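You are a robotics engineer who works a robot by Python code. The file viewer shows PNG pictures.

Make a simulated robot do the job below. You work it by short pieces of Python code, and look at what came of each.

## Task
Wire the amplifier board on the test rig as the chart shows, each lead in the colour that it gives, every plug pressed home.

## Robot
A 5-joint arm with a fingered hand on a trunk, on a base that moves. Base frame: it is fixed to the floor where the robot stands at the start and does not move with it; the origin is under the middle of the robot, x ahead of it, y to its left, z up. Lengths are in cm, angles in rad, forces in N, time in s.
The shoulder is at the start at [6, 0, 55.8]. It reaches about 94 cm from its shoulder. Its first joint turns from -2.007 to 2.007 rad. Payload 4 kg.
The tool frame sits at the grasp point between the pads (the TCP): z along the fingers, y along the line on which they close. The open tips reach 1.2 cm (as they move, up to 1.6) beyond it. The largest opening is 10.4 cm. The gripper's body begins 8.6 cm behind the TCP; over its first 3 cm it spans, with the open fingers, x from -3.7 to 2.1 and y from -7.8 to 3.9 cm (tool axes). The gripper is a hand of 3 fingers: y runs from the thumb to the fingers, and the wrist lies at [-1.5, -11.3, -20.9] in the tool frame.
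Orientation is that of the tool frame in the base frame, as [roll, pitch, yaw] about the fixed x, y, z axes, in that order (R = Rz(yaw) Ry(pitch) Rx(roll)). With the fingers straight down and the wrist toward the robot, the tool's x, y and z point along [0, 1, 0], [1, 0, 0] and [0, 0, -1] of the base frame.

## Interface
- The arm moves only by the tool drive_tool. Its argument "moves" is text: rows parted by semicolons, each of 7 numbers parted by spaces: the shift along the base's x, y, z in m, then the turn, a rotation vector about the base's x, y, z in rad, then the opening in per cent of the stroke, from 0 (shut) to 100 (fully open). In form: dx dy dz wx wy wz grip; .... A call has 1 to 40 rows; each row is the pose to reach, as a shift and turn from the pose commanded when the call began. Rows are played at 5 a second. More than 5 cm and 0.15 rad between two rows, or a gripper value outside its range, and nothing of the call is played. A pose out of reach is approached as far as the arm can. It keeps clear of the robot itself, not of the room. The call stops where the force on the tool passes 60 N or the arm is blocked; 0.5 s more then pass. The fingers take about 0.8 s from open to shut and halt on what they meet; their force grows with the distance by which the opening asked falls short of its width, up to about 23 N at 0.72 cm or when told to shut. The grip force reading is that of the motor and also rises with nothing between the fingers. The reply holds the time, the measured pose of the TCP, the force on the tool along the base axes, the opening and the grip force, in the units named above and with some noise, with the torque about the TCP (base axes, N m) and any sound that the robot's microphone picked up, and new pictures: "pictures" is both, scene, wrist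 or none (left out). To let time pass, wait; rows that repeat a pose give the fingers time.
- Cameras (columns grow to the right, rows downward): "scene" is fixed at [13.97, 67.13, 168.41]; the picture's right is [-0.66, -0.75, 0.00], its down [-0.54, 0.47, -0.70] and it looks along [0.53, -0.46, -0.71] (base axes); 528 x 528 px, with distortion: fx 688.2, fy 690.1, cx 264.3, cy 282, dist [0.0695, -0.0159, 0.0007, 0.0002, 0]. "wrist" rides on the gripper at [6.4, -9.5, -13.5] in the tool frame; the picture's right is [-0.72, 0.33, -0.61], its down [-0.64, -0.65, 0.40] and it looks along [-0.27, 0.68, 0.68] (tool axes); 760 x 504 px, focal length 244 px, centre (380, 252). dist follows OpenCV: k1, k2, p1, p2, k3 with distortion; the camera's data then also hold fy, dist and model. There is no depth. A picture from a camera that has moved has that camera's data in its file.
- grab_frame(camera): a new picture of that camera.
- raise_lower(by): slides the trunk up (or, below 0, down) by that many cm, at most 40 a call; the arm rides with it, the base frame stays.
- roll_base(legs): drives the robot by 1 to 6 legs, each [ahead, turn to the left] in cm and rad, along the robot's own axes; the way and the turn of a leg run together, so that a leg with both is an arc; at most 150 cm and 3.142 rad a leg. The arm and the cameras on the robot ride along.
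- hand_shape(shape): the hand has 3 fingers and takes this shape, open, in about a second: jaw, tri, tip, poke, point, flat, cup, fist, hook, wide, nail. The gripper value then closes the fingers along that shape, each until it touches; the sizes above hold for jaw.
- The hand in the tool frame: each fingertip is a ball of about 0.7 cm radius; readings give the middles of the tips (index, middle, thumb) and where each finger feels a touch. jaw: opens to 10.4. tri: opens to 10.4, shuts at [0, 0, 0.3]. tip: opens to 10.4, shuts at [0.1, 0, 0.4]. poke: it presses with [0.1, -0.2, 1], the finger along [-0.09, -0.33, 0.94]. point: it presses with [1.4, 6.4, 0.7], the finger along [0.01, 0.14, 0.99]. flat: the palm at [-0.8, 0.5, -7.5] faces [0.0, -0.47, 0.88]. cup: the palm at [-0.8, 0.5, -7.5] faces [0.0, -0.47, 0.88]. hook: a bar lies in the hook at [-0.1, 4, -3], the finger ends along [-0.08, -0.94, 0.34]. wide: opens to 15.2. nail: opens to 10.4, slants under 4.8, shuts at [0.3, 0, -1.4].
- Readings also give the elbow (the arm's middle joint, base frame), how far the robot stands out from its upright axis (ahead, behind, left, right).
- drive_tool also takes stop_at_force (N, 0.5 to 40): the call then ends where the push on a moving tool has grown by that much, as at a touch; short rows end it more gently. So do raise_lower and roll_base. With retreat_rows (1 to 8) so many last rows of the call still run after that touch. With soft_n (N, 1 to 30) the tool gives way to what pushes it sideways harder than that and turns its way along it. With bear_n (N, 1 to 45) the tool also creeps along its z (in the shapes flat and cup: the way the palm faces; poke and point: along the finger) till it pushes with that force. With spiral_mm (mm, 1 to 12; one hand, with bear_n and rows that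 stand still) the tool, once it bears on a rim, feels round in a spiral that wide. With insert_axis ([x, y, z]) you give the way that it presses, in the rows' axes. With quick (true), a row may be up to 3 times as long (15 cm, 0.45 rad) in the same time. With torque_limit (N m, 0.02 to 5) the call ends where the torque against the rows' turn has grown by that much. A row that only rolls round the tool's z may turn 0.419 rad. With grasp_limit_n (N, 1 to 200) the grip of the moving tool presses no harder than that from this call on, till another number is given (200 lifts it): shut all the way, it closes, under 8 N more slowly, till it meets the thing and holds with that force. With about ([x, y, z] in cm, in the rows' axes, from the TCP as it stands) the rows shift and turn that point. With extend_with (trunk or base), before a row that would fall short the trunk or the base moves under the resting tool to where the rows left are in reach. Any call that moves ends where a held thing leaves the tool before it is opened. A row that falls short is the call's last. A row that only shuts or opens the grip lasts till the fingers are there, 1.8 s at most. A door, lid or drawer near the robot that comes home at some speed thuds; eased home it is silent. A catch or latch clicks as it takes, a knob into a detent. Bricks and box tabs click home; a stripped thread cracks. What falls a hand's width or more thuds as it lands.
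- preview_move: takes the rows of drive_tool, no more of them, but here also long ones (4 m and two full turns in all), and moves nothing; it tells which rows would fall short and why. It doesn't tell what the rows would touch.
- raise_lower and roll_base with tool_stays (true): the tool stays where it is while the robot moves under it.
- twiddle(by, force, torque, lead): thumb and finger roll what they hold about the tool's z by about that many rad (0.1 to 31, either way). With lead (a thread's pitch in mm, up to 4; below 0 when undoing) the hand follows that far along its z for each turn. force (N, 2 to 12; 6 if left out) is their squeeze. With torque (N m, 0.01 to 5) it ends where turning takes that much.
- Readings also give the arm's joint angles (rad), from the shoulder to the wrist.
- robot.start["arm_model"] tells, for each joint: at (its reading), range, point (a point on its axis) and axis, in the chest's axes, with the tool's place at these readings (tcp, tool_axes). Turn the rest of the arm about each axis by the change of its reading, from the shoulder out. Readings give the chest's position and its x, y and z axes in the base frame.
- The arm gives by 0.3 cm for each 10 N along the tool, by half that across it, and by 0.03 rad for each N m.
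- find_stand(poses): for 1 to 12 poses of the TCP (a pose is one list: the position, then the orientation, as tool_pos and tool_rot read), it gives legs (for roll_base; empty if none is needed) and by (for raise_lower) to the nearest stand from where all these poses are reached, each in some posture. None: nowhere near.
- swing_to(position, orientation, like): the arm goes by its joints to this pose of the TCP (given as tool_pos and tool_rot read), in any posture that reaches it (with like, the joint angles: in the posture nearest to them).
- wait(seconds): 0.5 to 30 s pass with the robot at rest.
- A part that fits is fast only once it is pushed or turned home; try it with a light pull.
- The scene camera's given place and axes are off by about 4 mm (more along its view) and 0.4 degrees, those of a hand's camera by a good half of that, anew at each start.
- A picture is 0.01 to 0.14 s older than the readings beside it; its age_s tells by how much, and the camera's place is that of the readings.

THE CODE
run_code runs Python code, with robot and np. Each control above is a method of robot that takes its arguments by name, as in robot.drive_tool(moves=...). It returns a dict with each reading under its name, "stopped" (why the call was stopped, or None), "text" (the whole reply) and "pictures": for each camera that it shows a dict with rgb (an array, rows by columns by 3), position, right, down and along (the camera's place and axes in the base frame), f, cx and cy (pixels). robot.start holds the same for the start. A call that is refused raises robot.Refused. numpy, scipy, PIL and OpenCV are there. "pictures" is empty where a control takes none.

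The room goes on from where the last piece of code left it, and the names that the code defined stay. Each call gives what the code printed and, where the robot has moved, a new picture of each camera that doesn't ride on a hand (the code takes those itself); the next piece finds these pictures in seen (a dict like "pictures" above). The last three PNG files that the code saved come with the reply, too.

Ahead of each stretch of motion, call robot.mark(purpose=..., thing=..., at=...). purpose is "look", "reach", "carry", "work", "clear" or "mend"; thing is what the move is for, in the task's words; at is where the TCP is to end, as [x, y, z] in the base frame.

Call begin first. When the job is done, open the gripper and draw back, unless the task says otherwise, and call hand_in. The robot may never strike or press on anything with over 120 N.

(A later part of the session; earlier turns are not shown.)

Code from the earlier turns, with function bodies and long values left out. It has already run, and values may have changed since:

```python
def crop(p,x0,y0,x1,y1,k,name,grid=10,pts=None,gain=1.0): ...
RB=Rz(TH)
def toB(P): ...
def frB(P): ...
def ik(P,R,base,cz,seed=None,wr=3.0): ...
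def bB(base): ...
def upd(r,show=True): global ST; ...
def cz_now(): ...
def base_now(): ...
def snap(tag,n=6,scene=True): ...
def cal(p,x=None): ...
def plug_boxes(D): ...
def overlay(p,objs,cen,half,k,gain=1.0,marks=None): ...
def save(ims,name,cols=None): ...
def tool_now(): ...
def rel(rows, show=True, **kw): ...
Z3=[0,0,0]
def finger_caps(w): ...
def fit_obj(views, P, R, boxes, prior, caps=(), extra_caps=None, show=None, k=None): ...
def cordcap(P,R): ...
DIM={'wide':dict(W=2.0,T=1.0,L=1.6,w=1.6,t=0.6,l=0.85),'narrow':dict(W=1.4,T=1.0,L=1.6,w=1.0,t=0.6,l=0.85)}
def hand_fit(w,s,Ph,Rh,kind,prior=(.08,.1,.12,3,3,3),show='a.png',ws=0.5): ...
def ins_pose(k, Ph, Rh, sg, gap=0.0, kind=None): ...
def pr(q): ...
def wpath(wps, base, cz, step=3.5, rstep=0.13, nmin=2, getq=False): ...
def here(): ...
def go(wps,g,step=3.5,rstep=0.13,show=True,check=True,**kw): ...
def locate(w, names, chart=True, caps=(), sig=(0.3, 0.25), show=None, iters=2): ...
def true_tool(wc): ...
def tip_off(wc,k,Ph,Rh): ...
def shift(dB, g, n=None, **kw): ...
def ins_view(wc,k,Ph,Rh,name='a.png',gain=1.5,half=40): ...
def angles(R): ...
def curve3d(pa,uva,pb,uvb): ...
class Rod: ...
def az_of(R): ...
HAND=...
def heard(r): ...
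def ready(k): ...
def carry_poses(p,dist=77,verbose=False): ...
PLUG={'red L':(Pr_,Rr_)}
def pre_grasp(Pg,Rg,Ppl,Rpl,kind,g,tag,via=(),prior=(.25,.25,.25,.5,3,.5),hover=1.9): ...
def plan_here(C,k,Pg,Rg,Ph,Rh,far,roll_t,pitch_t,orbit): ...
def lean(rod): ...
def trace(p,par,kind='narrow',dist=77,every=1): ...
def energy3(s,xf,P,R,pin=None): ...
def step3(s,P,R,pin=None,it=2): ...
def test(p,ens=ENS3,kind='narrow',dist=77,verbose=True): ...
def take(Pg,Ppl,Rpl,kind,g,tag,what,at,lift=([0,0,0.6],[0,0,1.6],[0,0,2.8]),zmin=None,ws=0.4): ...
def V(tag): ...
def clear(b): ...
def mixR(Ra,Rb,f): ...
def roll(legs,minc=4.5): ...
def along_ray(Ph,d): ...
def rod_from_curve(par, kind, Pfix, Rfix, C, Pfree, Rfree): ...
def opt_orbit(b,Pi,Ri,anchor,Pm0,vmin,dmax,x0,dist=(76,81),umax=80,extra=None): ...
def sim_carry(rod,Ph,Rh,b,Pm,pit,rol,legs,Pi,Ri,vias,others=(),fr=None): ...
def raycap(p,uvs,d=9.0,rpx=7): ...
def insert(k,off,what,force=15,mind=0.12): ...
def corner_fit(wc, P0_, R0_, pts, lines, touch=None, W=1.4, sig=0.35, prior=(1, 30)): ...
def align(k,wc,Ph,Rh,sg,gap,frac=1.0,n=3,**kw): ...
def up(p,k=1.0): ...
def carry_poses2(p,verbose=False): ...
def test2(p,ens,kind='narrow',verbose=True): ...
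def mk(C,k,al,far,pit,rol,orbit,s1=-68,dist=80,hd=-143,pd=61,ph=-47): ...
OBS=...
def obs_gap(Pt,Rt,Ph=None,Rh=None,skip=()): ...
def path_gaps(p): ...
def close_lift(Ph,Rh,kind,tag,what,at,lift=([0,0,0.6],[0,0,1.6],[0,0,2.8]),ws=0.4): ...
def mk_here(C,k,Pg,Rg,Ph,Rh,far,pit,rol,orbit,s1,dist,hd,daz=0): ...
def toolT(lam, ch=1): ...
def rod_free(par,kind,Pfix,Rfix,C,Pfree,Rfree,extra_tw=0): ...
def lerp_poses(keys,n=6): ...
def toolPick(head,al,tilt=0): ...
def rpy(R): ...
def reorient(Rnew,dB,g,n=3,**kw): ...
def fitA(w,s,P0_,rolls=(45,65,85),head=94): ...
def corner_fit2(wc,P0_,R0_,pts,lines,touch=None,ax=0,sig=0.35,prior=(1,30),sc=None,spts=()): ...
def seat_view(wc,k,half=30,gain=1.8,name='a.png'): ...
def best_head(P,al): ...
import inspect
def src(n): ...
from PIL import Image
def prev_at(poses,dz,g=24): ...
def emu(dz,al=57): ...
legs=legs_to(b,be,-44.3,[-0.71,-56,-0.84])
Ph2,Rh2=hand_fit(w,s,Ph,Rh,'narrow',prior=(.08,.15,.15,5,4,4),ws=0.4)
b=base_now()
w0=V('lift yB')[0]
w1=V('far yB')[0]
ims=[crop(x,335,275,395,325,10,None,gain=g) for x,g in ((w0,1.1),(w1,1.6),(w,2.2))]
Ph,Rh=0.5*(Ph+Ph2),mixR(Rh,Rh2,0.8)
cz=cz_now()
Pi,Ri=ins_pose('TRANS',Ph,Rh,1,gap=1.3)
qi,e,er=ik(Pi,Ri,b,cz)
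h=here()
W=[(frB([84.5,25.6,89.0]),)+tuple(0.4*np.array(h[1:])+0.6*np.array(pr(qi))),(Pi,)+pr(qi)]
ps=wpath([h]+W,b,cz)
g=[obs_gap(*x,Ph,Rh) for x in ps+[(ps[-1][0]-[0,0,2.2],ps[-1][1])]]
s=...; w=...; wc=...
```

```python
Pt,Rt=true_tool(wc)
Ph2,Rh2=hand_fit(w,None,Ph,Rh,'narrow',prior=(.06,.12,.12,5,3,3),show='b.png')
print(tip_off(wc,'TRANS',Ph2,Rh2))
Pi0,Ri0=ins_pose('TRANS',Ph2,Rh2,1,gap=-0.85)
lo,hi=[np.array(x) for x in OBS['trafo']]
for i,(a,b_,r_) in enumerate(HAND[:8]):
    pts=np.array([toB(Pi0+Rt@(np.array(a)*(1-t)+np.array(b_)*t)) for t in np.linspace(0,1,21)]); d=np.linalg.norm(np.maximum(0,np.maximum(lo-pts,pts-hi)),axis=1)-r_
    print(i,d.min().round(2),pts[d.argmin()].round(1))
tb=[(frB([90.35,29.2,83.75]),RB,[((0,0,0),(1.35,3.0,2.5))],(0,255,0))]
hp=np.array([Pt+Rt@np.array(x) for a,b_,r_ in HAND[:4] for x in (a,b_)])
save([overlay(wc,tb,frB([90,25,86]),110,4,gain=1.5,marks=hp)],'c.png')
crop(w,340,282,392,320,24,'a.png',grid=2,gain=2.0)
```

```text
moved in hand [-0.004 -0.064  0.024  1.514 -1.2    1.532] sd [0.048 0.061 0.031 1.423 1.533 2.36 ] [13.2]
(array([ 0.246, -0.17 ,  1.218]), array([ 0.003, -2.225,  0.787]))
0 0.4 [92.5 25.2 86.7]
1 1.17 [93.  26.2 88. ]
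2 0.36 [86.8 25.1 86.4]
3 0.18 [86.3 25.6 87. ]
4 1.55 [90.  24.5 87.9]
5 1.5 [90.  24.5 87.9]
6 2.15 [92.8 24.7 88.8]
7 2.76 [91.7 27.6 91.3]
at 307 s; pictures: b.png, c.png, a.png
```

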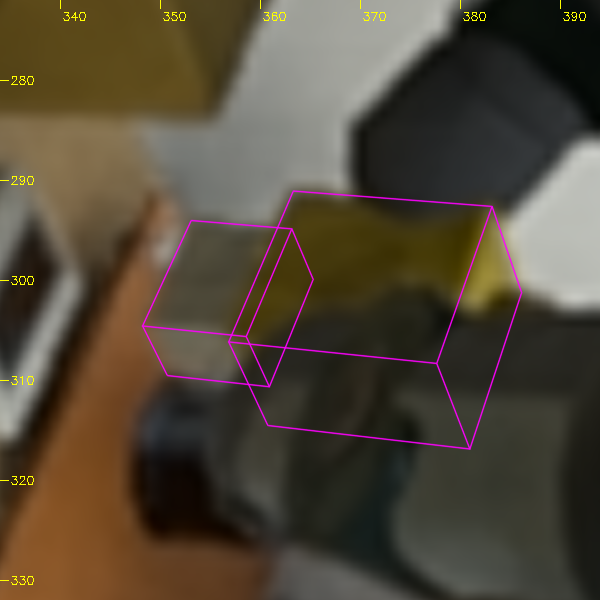

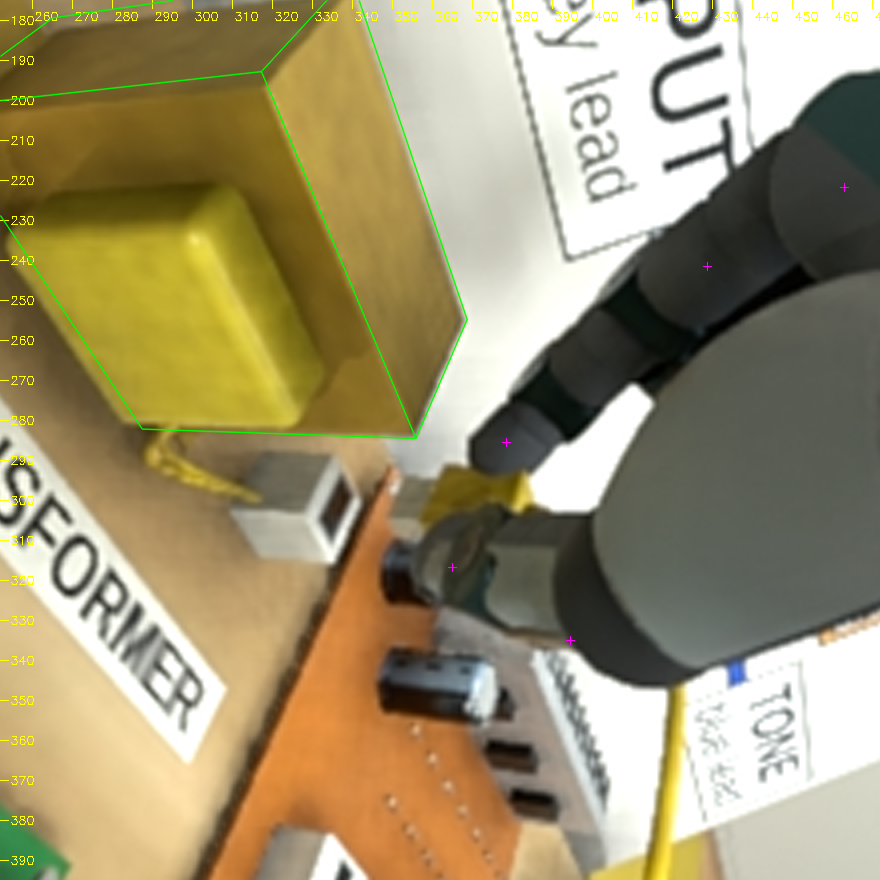

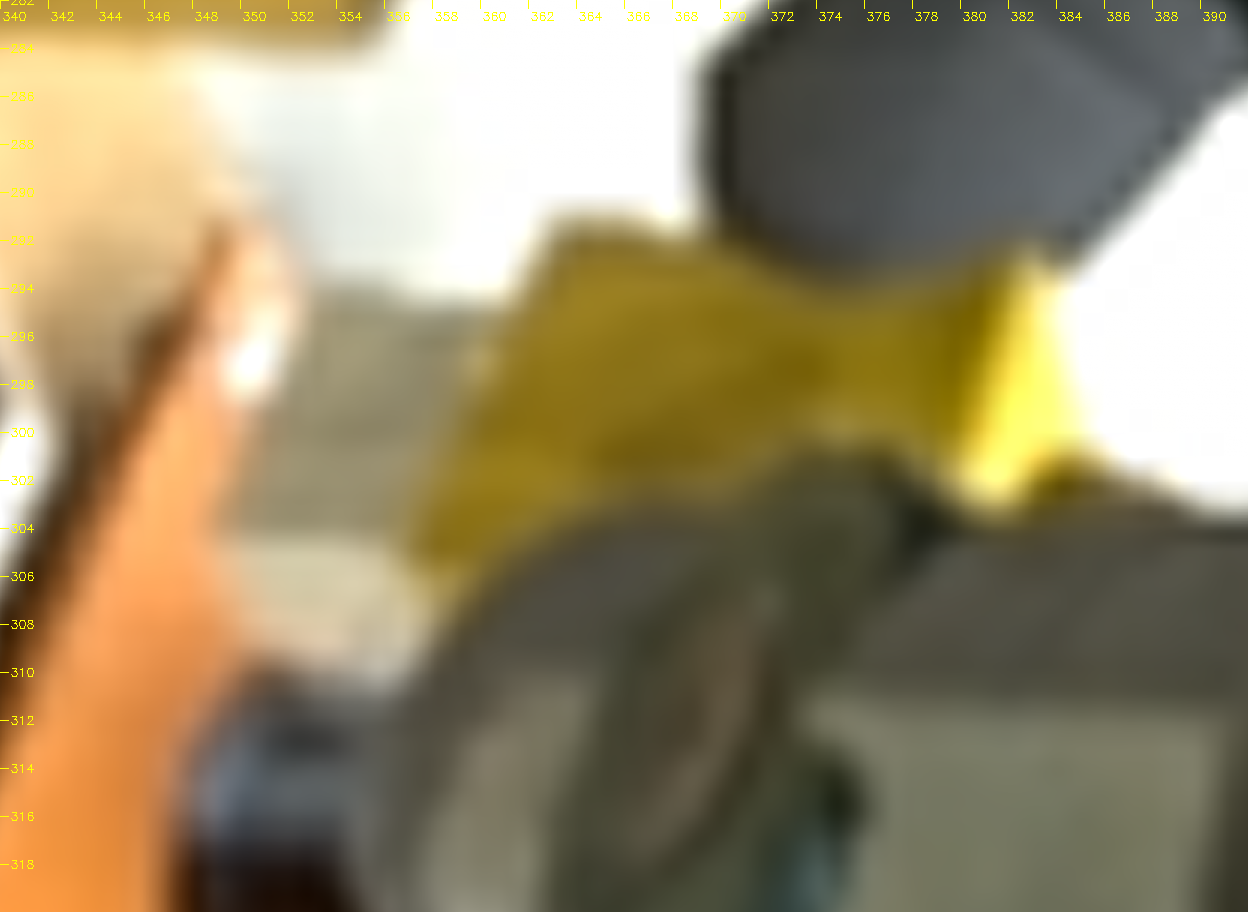

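```python
tch=[np.array([-0.02,0.83,0.41]),np.array([0.0,-0.57,0.31])]
pts=[((-0.5,0.3,1.65),(352.7,294.0)),((0.5,0.3,1.65),(348.5,304.3)),((0.5,-0.3,1.65),(350.4,309.0)),((-0.7,0.5,0.8),(362.9,291.1)),((0.7,0.5,0.8),(356.6,305.6)),((-0.7,0.5,-0.8),(382.8,292.7))]
lines=[((0.5,0.3,1.65),(0.5,0.3,0.8),(355,304.7)),((-0.7,0.5,-0.8),(0.7,0.5,-0.8),(379.9,302)),((-0.5,0.3,1.65),(-0.5,0.3,0.8),(360,294.8))]
Ph3,Rh3=corner_fit2(wc,Pt+Rt@Ph2,Rt@Rh2,pts,lines,touch=tch,prior=(0.3,3))
print(tip_off(wc,'TRANS',Ph3,Rh3), tip_off(wc,'TRANS',Ph2,Rh2), tip_off(wc,'TRANS',Ph,Rh))
```

```text
res [ 0.5 -0.3 -1.3 -0.2 -0.2  0.8  0.7 -0.2  0.4  0.5  0.5 -0.2  0.7  0.6 -0.8  0.6] sd [0.08 0.07 0.05] [0.8 0.9 1.3] pose [90.538 22.443 85.804] [ 28.242  88.033 -61.459]
touch in plug axes [[-0.65, 0.57, -0.21], [0.75, 0.62, -0.19]]
(array([ 0.309, -0.234,  1.151]), array([ 0.935, -1.73 , -0.299])) (array([ 0.246, -0.17 ,  1.218]), array([ 0.003, -2.225,  0.787])) (array([ 0.203, -0.064,  1.244]), array([ 1.479, -1.014,  2.348]))
at 307 s; pictures: none, as the robot has not moved
```

```python
Ph,Rh=Ph2,mixR(Rh2,Rh3,0.5)
r=align('TRANS',wc,Ph,Rh,1,0.35); print(ST['width'],ST['gripper_force'],ST.get('touch'),ST['force'])
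w,s=snap('near TRANS',8,scene=False)
wc,obs=locate(w,['TRANS','INPUT'],caps=finger_caps(w)+raycap(cal(w),[(350,300),(354,300),(352,306),(354,295)]),show='b.png')
ins_view(wc,'TRANS',Ph,Rh,gain=1.8,half=32); print(tip_off(wc,'TRANS',Ph,Rh))
```

```text
align by [-0.191  0.15  -0.862] [0.13  1.555 0.662] left [ 0.676 -0.31   0.897]
0.91 9.6 [[-0.01, 0.77, 0.41], None, [0.01, -0.61, 0.28]] [1.0, -0.3, 0.2]
view shift (bench) [ 0.156 -0.136  0.071] turn [ 0.051 -0.158 -0.057] res {'s_TRANS': [0.1, 0.1], 's_INPUT': [-0.1, -0.1], 'c_tone': [0.0, -0.0]}
(array([0.086, 0.063, 0.328]), array([ 0.606, -0.765,  0.695]))
at 308 s; pictures: scene, b.png, a.png
```

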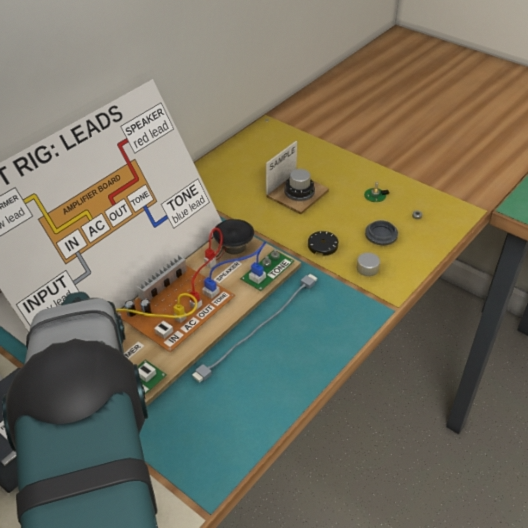

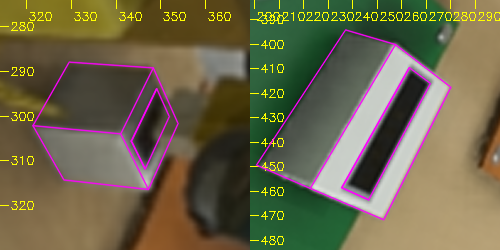

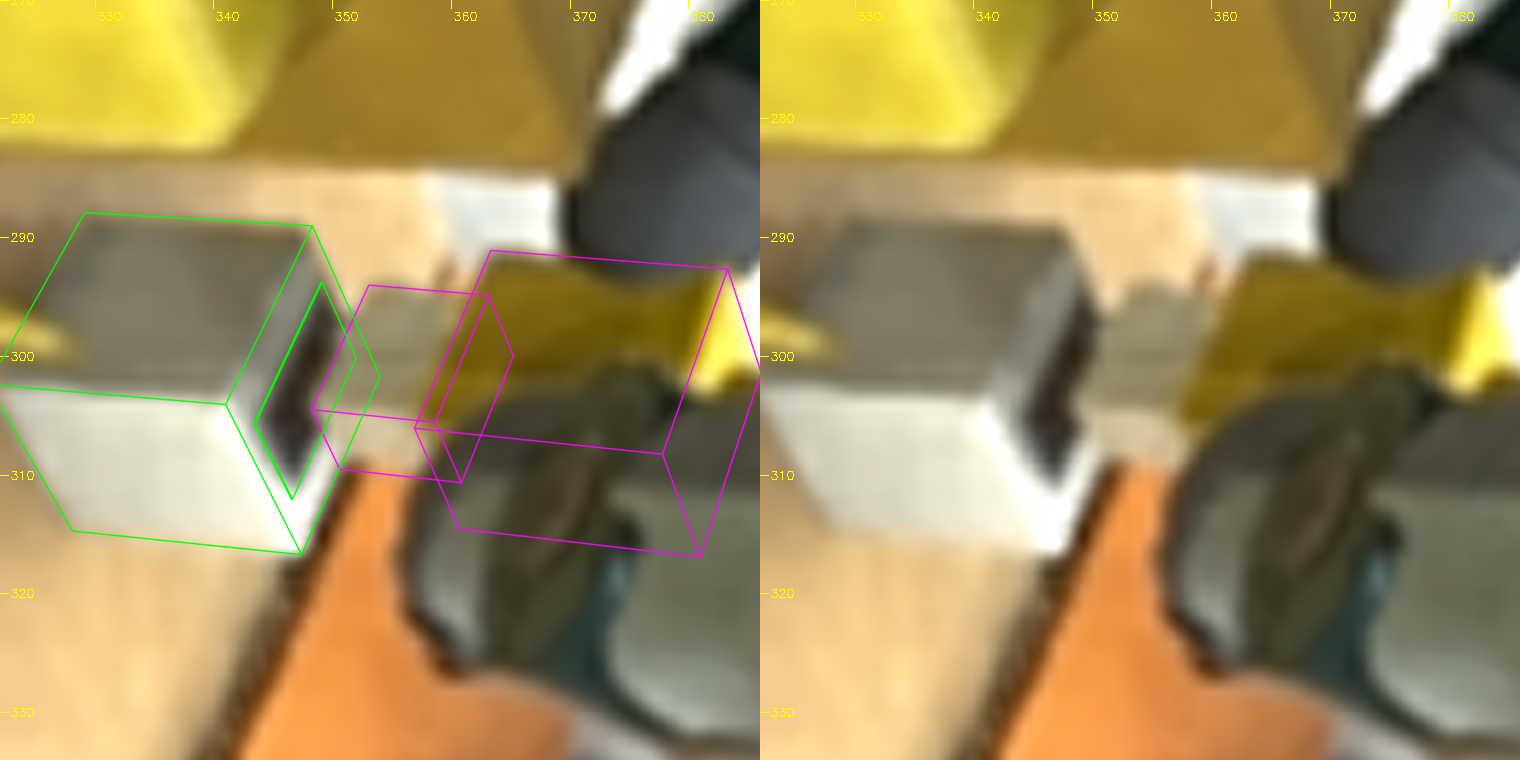

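```python
off=np.array([0.08,0.06,0.33]); P0i=tool_now()[0]
robot.mark(purpose='work',thing='yellow plug into the TRANSFORMER socket',at=[float(x) for x in P0i-[0,0,off[2]+0.85]])
zs=np.arange(0.12,off[2]+0.95,0.15)
r=rel([(frB([-off[0],-off[1],-z]),Z3,0) for z in zs],show=False,stop_at_force=6)
d=toB(tool_now()[0]-P0i); print('entered',round(-(off[2]+d[2]),2),'moved',d,r['force'],r['torque'],heard(r),r['stopped'],r['gripper_force'],ST.get('touch'))
w,s=snap('in TRANS',8,scene=False)
wc,obs=locate(w,['TRANS','INPUT'],caps=finger_caps(w)+raycap(cal(w),[(350,300),(354,300),(352,306),(354,295),(360,300)]),show='b.png')
ins_view(wc,'TRANS',Ph,Rh,gain=1.8,half=30); print(tip_off(wc,'TRANS',Ph,Rh))
```

```text
entered 0.21 moved [ 0.098 -0.105 -0.539] [-0.1, 0.6, 2.5] [-0.04, 0.03, -0.01] [] stopped in row 8: the force on the tool changed by as much as was asked; the commanded pose now lies on the row's line, as far along as the tool got 10.5 [[0.07, 0.67, 0.31], None, [0.01, -0.72, 0.29]]
view shift (bench) [ 0.125 -0.192 -0.147] turn [ 0.147 -0.17   0.174] res {'s_TRANS': [-0.3, -0.0], 's_INPUT': [0.1, -0.0], 'c_tone': [0.1, 0.1]}
(array([ 0.125, -0.12 , -0.413]), array([ 0.655, -0.54 ,  0.623]))
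at 311 s; pictures: scene, b.png, a.png
```

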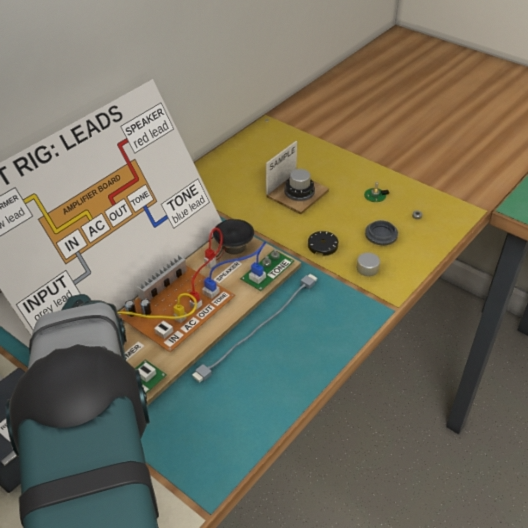

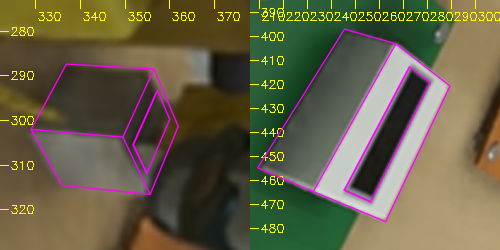

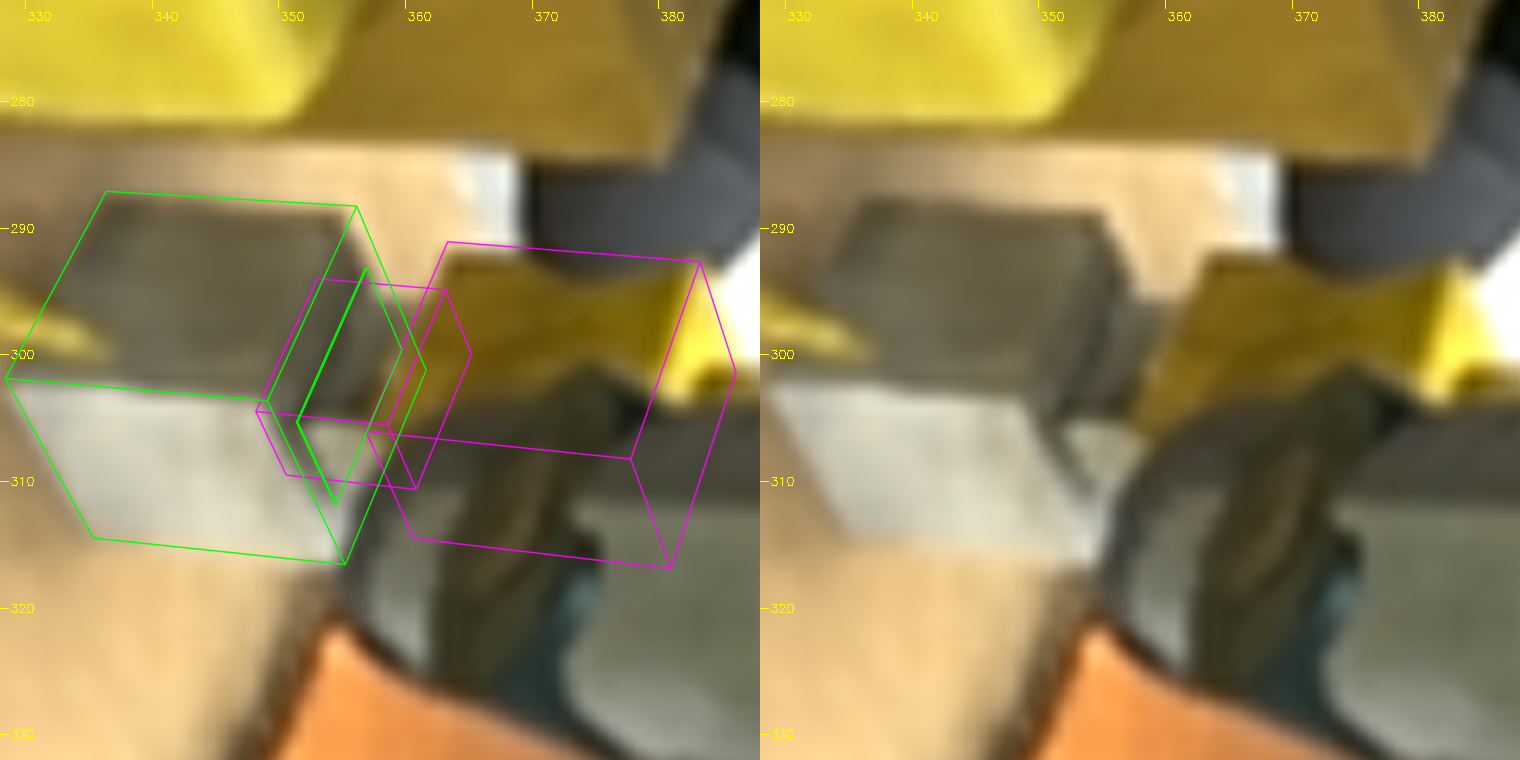

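```python
ax=frB([0,-0.08,-1.0]); ax/=np.linalg.norm(ax)
r=rel([(Z3,Z3,0)]*8,show=False,bear_n=17,insert_axis=[float(x) for x in ax],grasp_limit_n=200); hs=heard(r)
d=toB(tool_now()[0]-P0i); print('pressed to',round(-(off[2]+d[2]),2),d,r['force'],hs,r['stopped'],r['width'],r['gripper_force'],ST.get('touch'))
w,s=snap('pressed TRANS',8,scene=False)
wc,obs=locate(w,['TRANS','INPUT'],caps=finger_caps(w)+raycap(cal(w),[(356,300),(360,300),(360,306),(362,295),(366,300)]),show='b.png')
seat_view(wc,'TRANS'); print(tip_off(wc,'TRANS',Ph,Rh))
```

```text
pressed to 1.0 [ 0.075 -0.234 -1.33 ] [-0.9, 1.9, 13.9] ['heard: snap'] None 1.0 22.9 [[-0.02, 0.77, 0.32], None, [-0.06, -0.68, 0.29]]
view shift (bench) [ 0.136 -0.161 -0.022] turn [ 0.133 -0.031 -0.027] res {'s_TRANS': [-0.1, -0.1], 's_INPUT': [0.0, 0.0], 'c_yl': [-0.0, 0.0], 'c_tone': [0.1, 0.0]}
(array([ 0.119, -0.209, -1.125]), array([ 0.45 , -1.007,  0.616]))
at 313 s; pictures: scene, b.png, a.png
```

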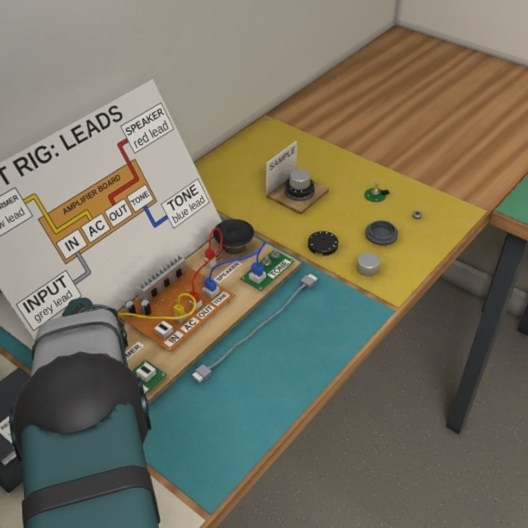

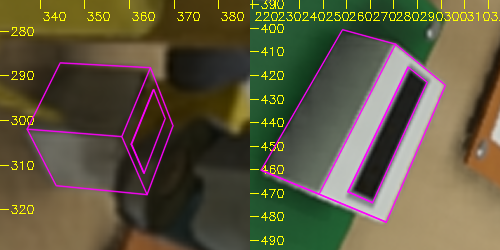

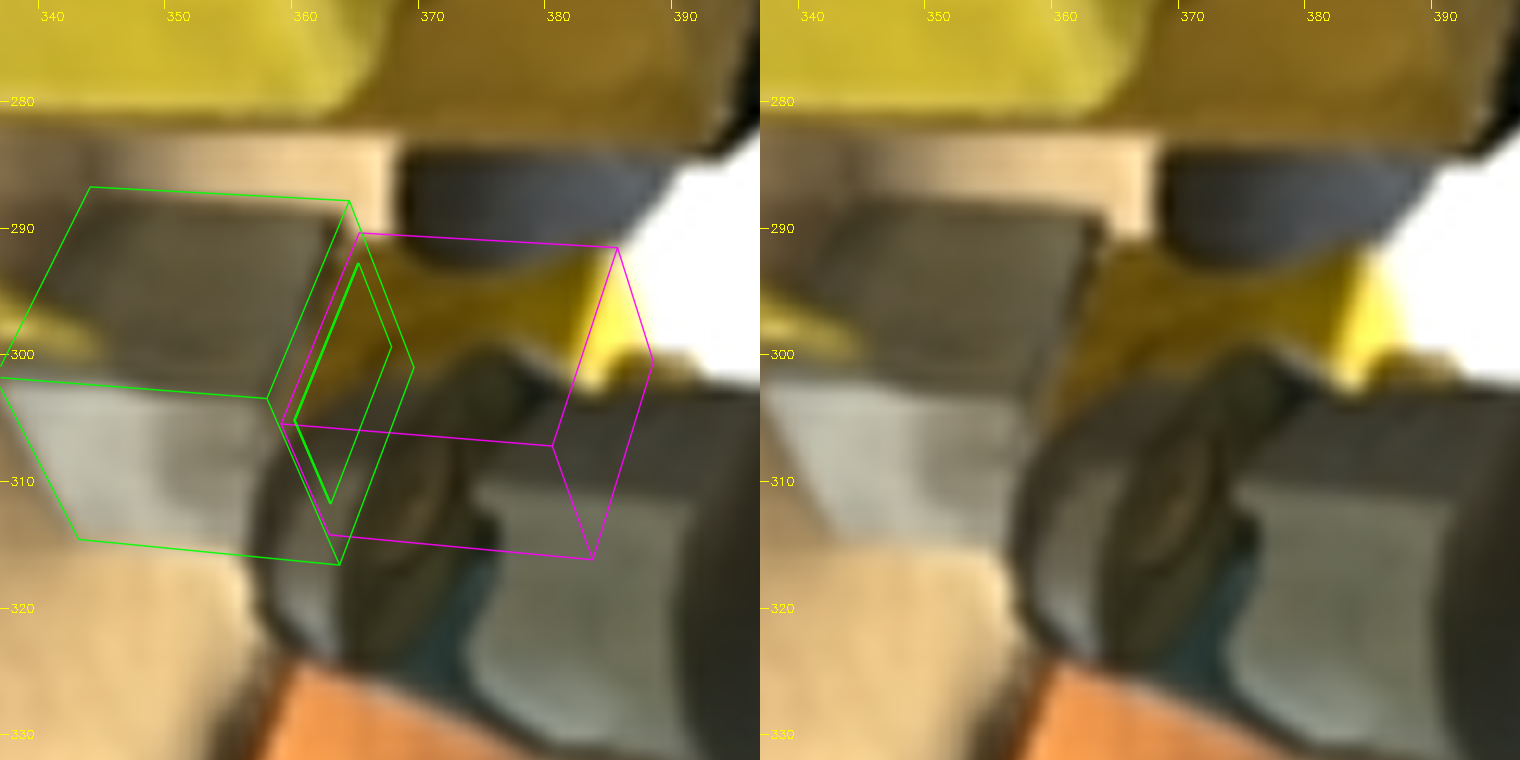

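```python
r=rel([(Z3,Z3,0)]*5,show=False,bear_n=2.5,insert_axis=[0,0,1])
d=toB(tool_now()[0]-P0i); print('pulled to',round(-(off[2]+d[2]),2),d,r['force'],heard(r),r['stopped'])
robot.mark(purpose='clear',thing='yellow plug in the TRANSFORMER socket',at=[float(x) for x in tool_now()[0]+frB([-0.8,2.2,4.6])])
r=rel([(Z3,Z3,26)],show=False); print(ST['width'],ST['force'],ST.get('touch'))
r=shift(np.array([[0,0.2,0.7],[-0.1,0.7,1.9],[-0.4,1.5,3.4],[-0.8,2.2,4.6]]),26,show=False,stop_at_force=4); print(r['stopped'],ST['force'],ST.get('touch'),heard(r),toB(tool_now()[0]))
w,s=snap('after TRANS',8)
wc,obs=locate(w,['INPUT','IN'],caps=finger_caps(w),show='b.png')
seat_view(wc,'TRANS',half=26,gain=1.6)
Image.fromarray(up(w,1.5)).save('c.png')
```

```text
pulled to 0.65 [ 0.046 -0.219 -0.976] [2.1, -2.7, -4.1] [] None
2.77 [0.0, -0.9, 0.1] None
None [0.9, 0.3, 0.1] None [] [89.132 25.568 89.135]
view shift (bench) [ 0.227 -0.089 -0.07 ] turn [ 0.13  -0.034 -0.064] res {'s_INPUT': [0.0, -0.1], 's_IN': [-0.0, 0.2]}
at 319 s; pictures: scene, b.png, a.png, c.png
```

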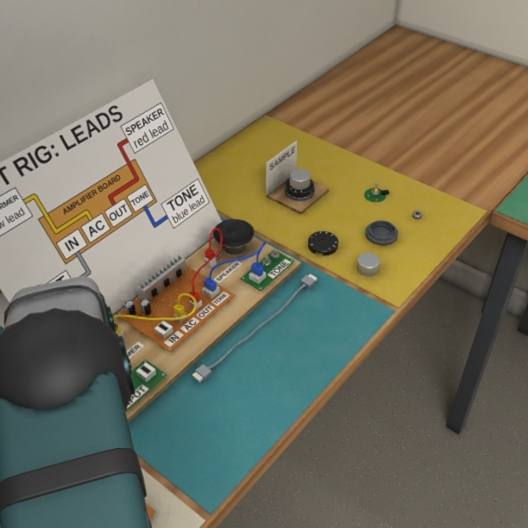

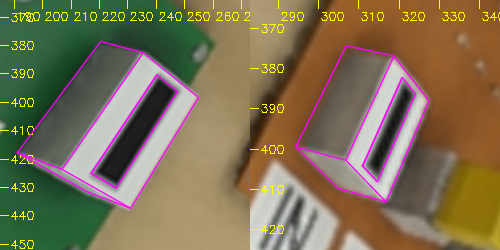

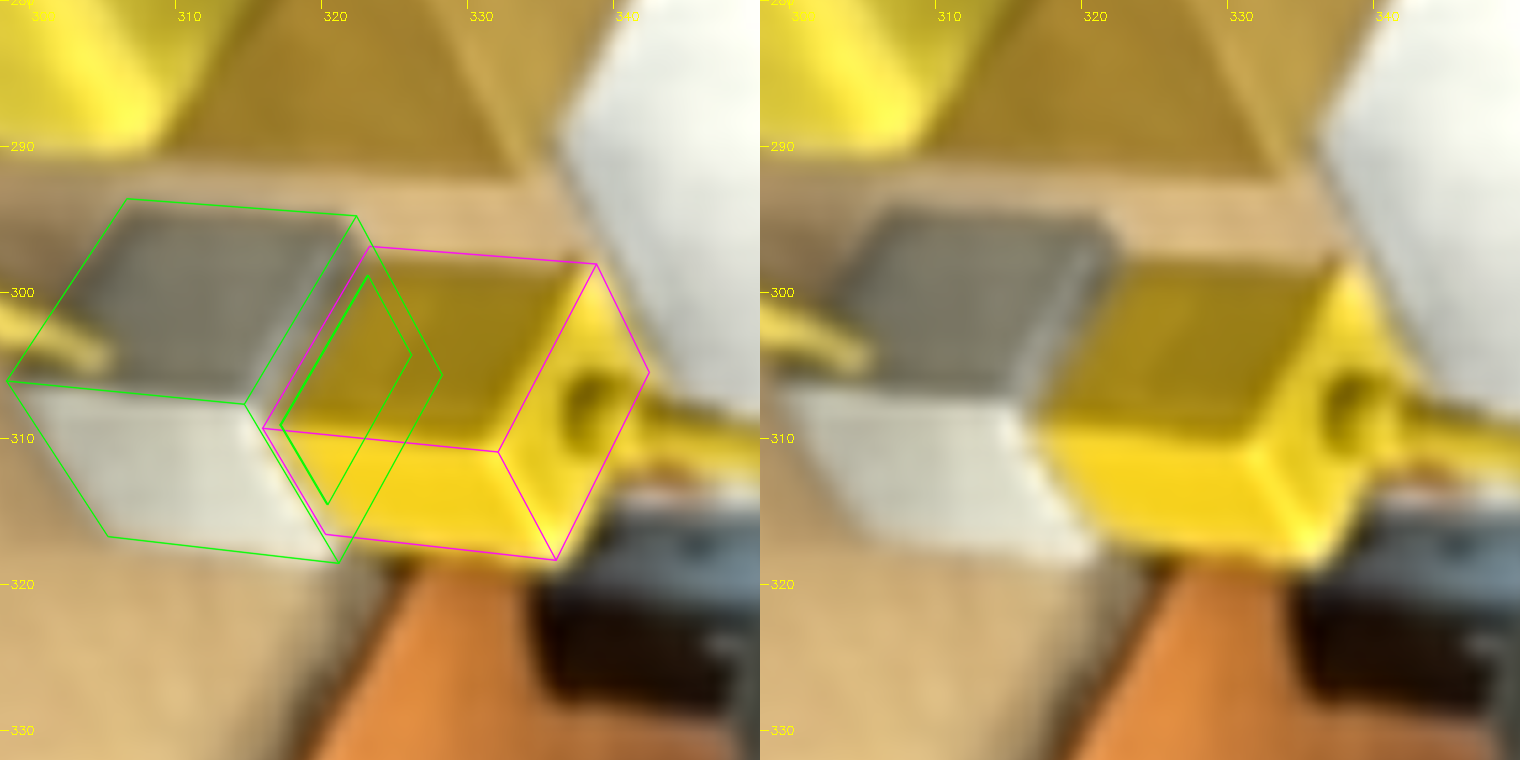

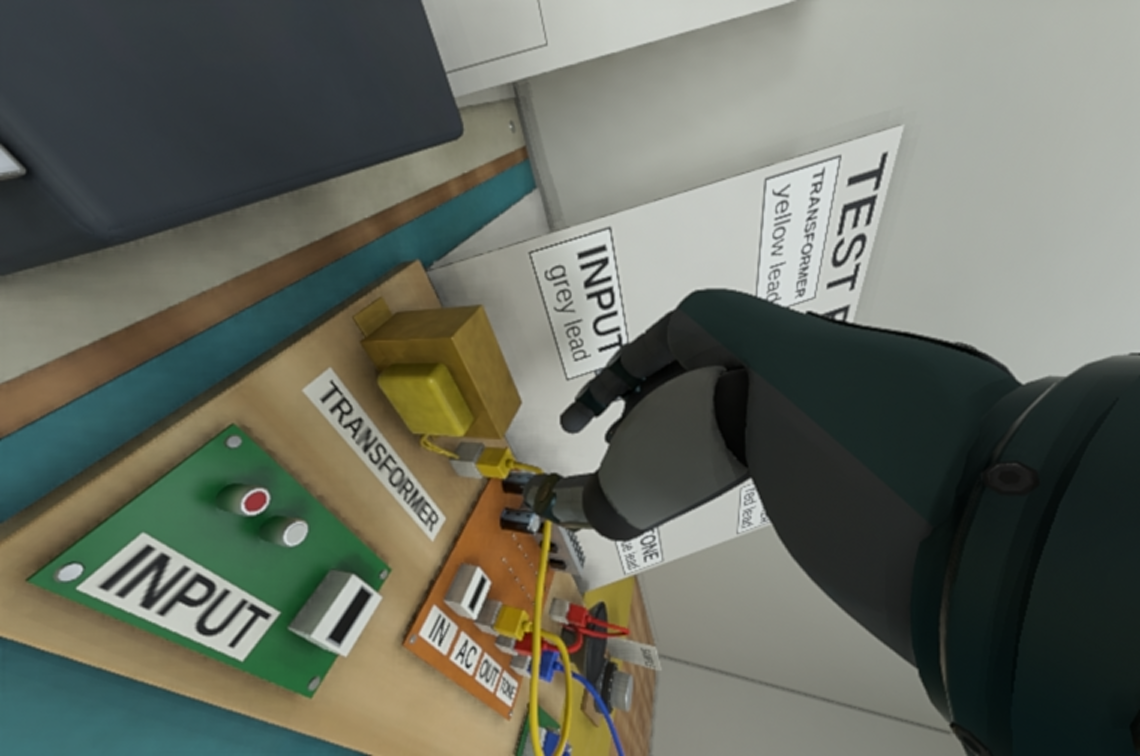

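```python
crop(s,100,270,220,360,10,'a.png',grid=5,gain=1.3)
crop(w,290,280,430,504,4.5,'b.png',grid=10,gain=1.5)
```

```text
at 319 s; pictures: a.png, b.png
```

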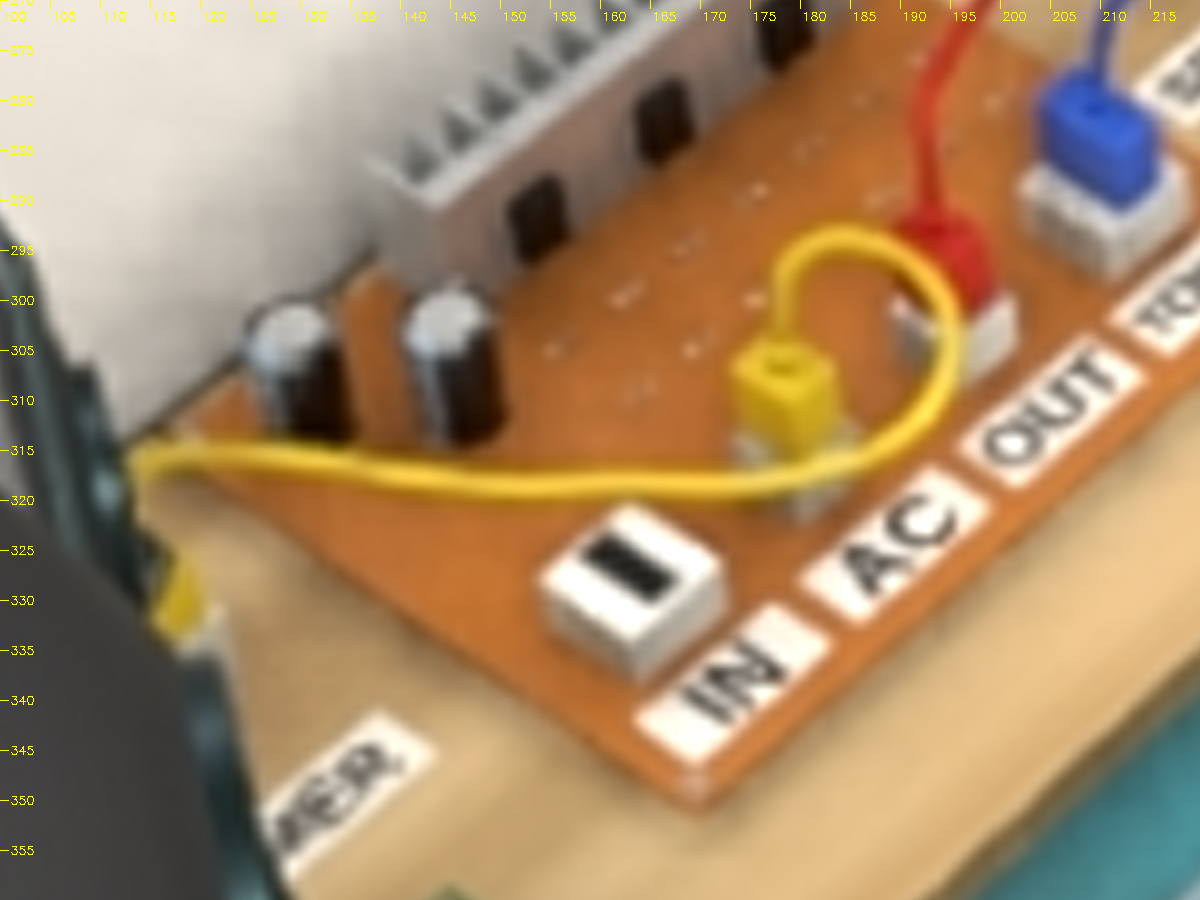

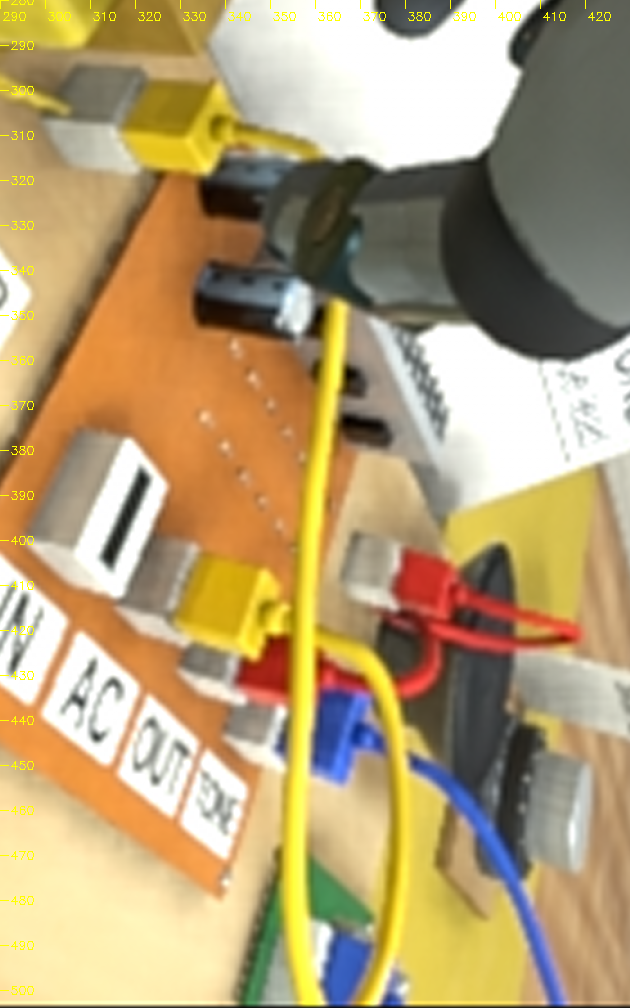

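```python
sc=cal(s)
sA=[(114,317),(122,315.5),(132,316.2),(142,317.7),(152,318.5),(162,318.2),(172,318.5),(181,317.5),(188,314.5),(193,310),(195.2,304)]
wA=[(359,313),(365,325),(365,347),(362.5,370),(359.5,395),(357.5,420),(356,450),(355.5,480),(358.5,502),(364,512)]
o1=curve3d(sc,sA,wc,wA)
for x in o1: print(x[0].round(1),round(x[1],2))
sB=[(194,300),(190,295.5),(185,293.7),(180.5,295),(178.3,299),(178.3,304)]
wB=[(364,512),(370,502),(376.5,487),(378.7,465),(377.5,445),(373,427),(362,421.5),(351,417)]
o2=curve3d(sc,sB,wc,wB)
for x in o2: print(x[0].round(1),round(x[1],2))
Pg_,Rg_=PLUG['grey L'][:2]; print(toB(Pg_),angles(Rg_))
o=fit_obj([(sc,1)],Pg_,Rg_,plug_boxes(DIM['wide']),(.3,.01,.3,.5,5,.5),extra_caps=cordcap,k=600,show='a.png'); print(toB(o[0]),angles(o[1]))
crop(s,185,265,325,390,8,'b.png',grid=10,gain=1.3)
print(PLUG.keys())
```

```text
[89.3 23.  87.5] 0.2
[88.2 22.2 87.9] 0.0
[86.9 21.3 87.9] 0.2
[85.4 20.6 88. ] 0.0
[84.  19.8 88.1] 0.2
[82.8 18.8 88.1] 0.2
[81.4 18.  88.3] 0.1
[80.4 17.1 88.5] 0.2
[80.1 15.8 88.2] 0.0
[80.8 14.1 87.3] 0.0
[82.3 12.2 86.2] 0.1
[81.2 13.3 88.7] 0.0
[82.7 12.7 88.3] 0.2
[84.  12.5 87.7] 0.2
[84.4 13.2 87.7] 0.0
[85.  13.3 86.4] 0.0
[85.1 13.3 85.2] 0.1
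[74.548 18.376 80.5  ] [89.304  0.    -0.   ]
[75.178 18.548 80.498] [84.572  0.229 -0.239]
dict_keys(['red L', 'yel L', 'grey L'])
at 319 s; pictures: a.png, b.png
```

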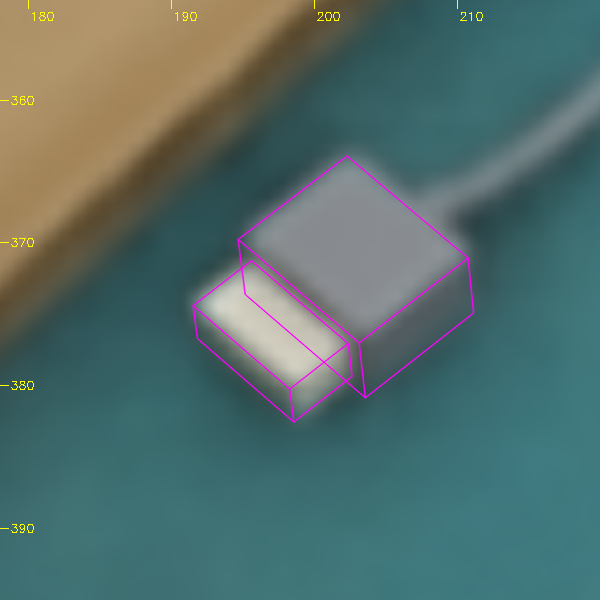

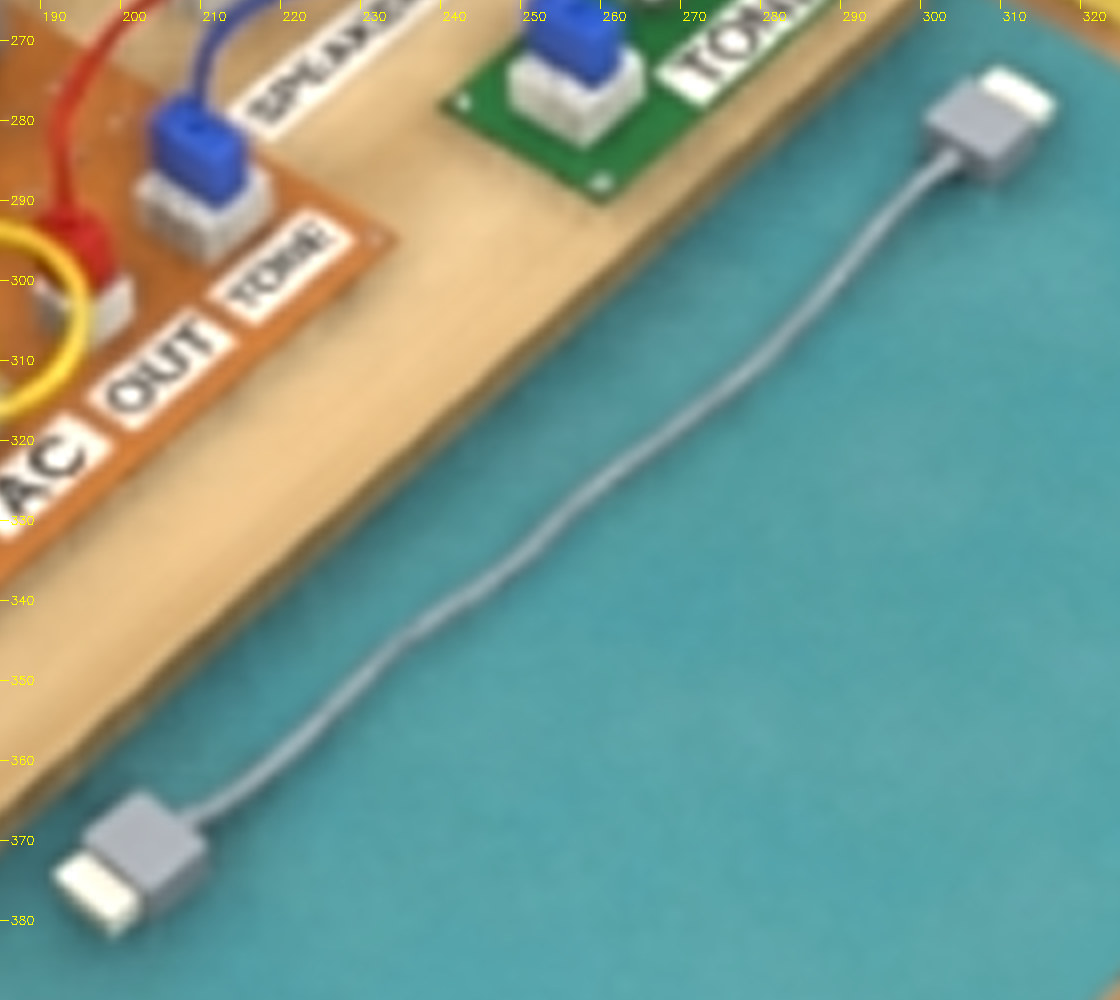

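```python
PLUG['grey L']=(o[0],o[1])
YLOOP=np.array([[90.3,22.7,84.6],[90.1,22.9,86.5],[89.3,23,87.5],[88.2,22.2,87.9],[86.9,21.3,87.9],[85.4,20.6,88],[84,19.8,88.1],[82.8,18.8,88.1],[81.4,18,88.3],[80.4,17.1,88.5],[80.0,15.6,88.6],[80.4,14.2,88.7],[81.2,13.3,88.7],[82.7,12.7,88.3],[84.3,13.0,87.7],[85,13.3,86.4],[85.1,13.3,84.6]])
for k,v in list(globals().items()):
    if isinstance(v,dict) and 'far' in v and 'orbit' in v: print(k,{a:(np.round(v[a],2).tolist() if a in('far','C','legs') else v[a]) for a in ('C','far','roll_t','pitch_t','orbit','legs') if a in v}, bB(v['b']))
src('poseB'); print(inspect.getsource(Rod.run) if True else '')
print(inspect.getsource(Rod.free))
```

```text
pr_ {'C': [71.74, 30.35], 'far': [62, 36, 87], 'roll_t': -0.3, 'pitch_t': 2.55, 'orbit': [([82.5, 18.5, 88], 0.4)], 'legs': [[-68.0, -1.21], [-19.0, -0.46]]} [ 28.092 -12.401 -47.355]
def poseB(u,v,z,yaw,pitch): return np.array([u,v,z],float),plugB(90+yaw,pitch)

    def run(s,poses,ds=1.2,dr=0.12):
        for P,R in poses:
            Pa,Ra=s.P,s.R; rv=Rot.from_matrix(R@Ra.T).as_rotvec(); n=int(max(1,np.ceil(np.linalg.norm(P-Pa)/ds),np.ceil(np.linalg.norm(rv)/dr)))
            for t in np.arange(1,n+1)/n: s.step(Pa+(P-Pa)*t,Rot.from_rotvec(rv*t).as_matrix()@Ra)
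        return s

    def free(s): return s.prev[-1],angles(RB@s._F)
at 319 s; pictures: none, as the robot has not moved
```

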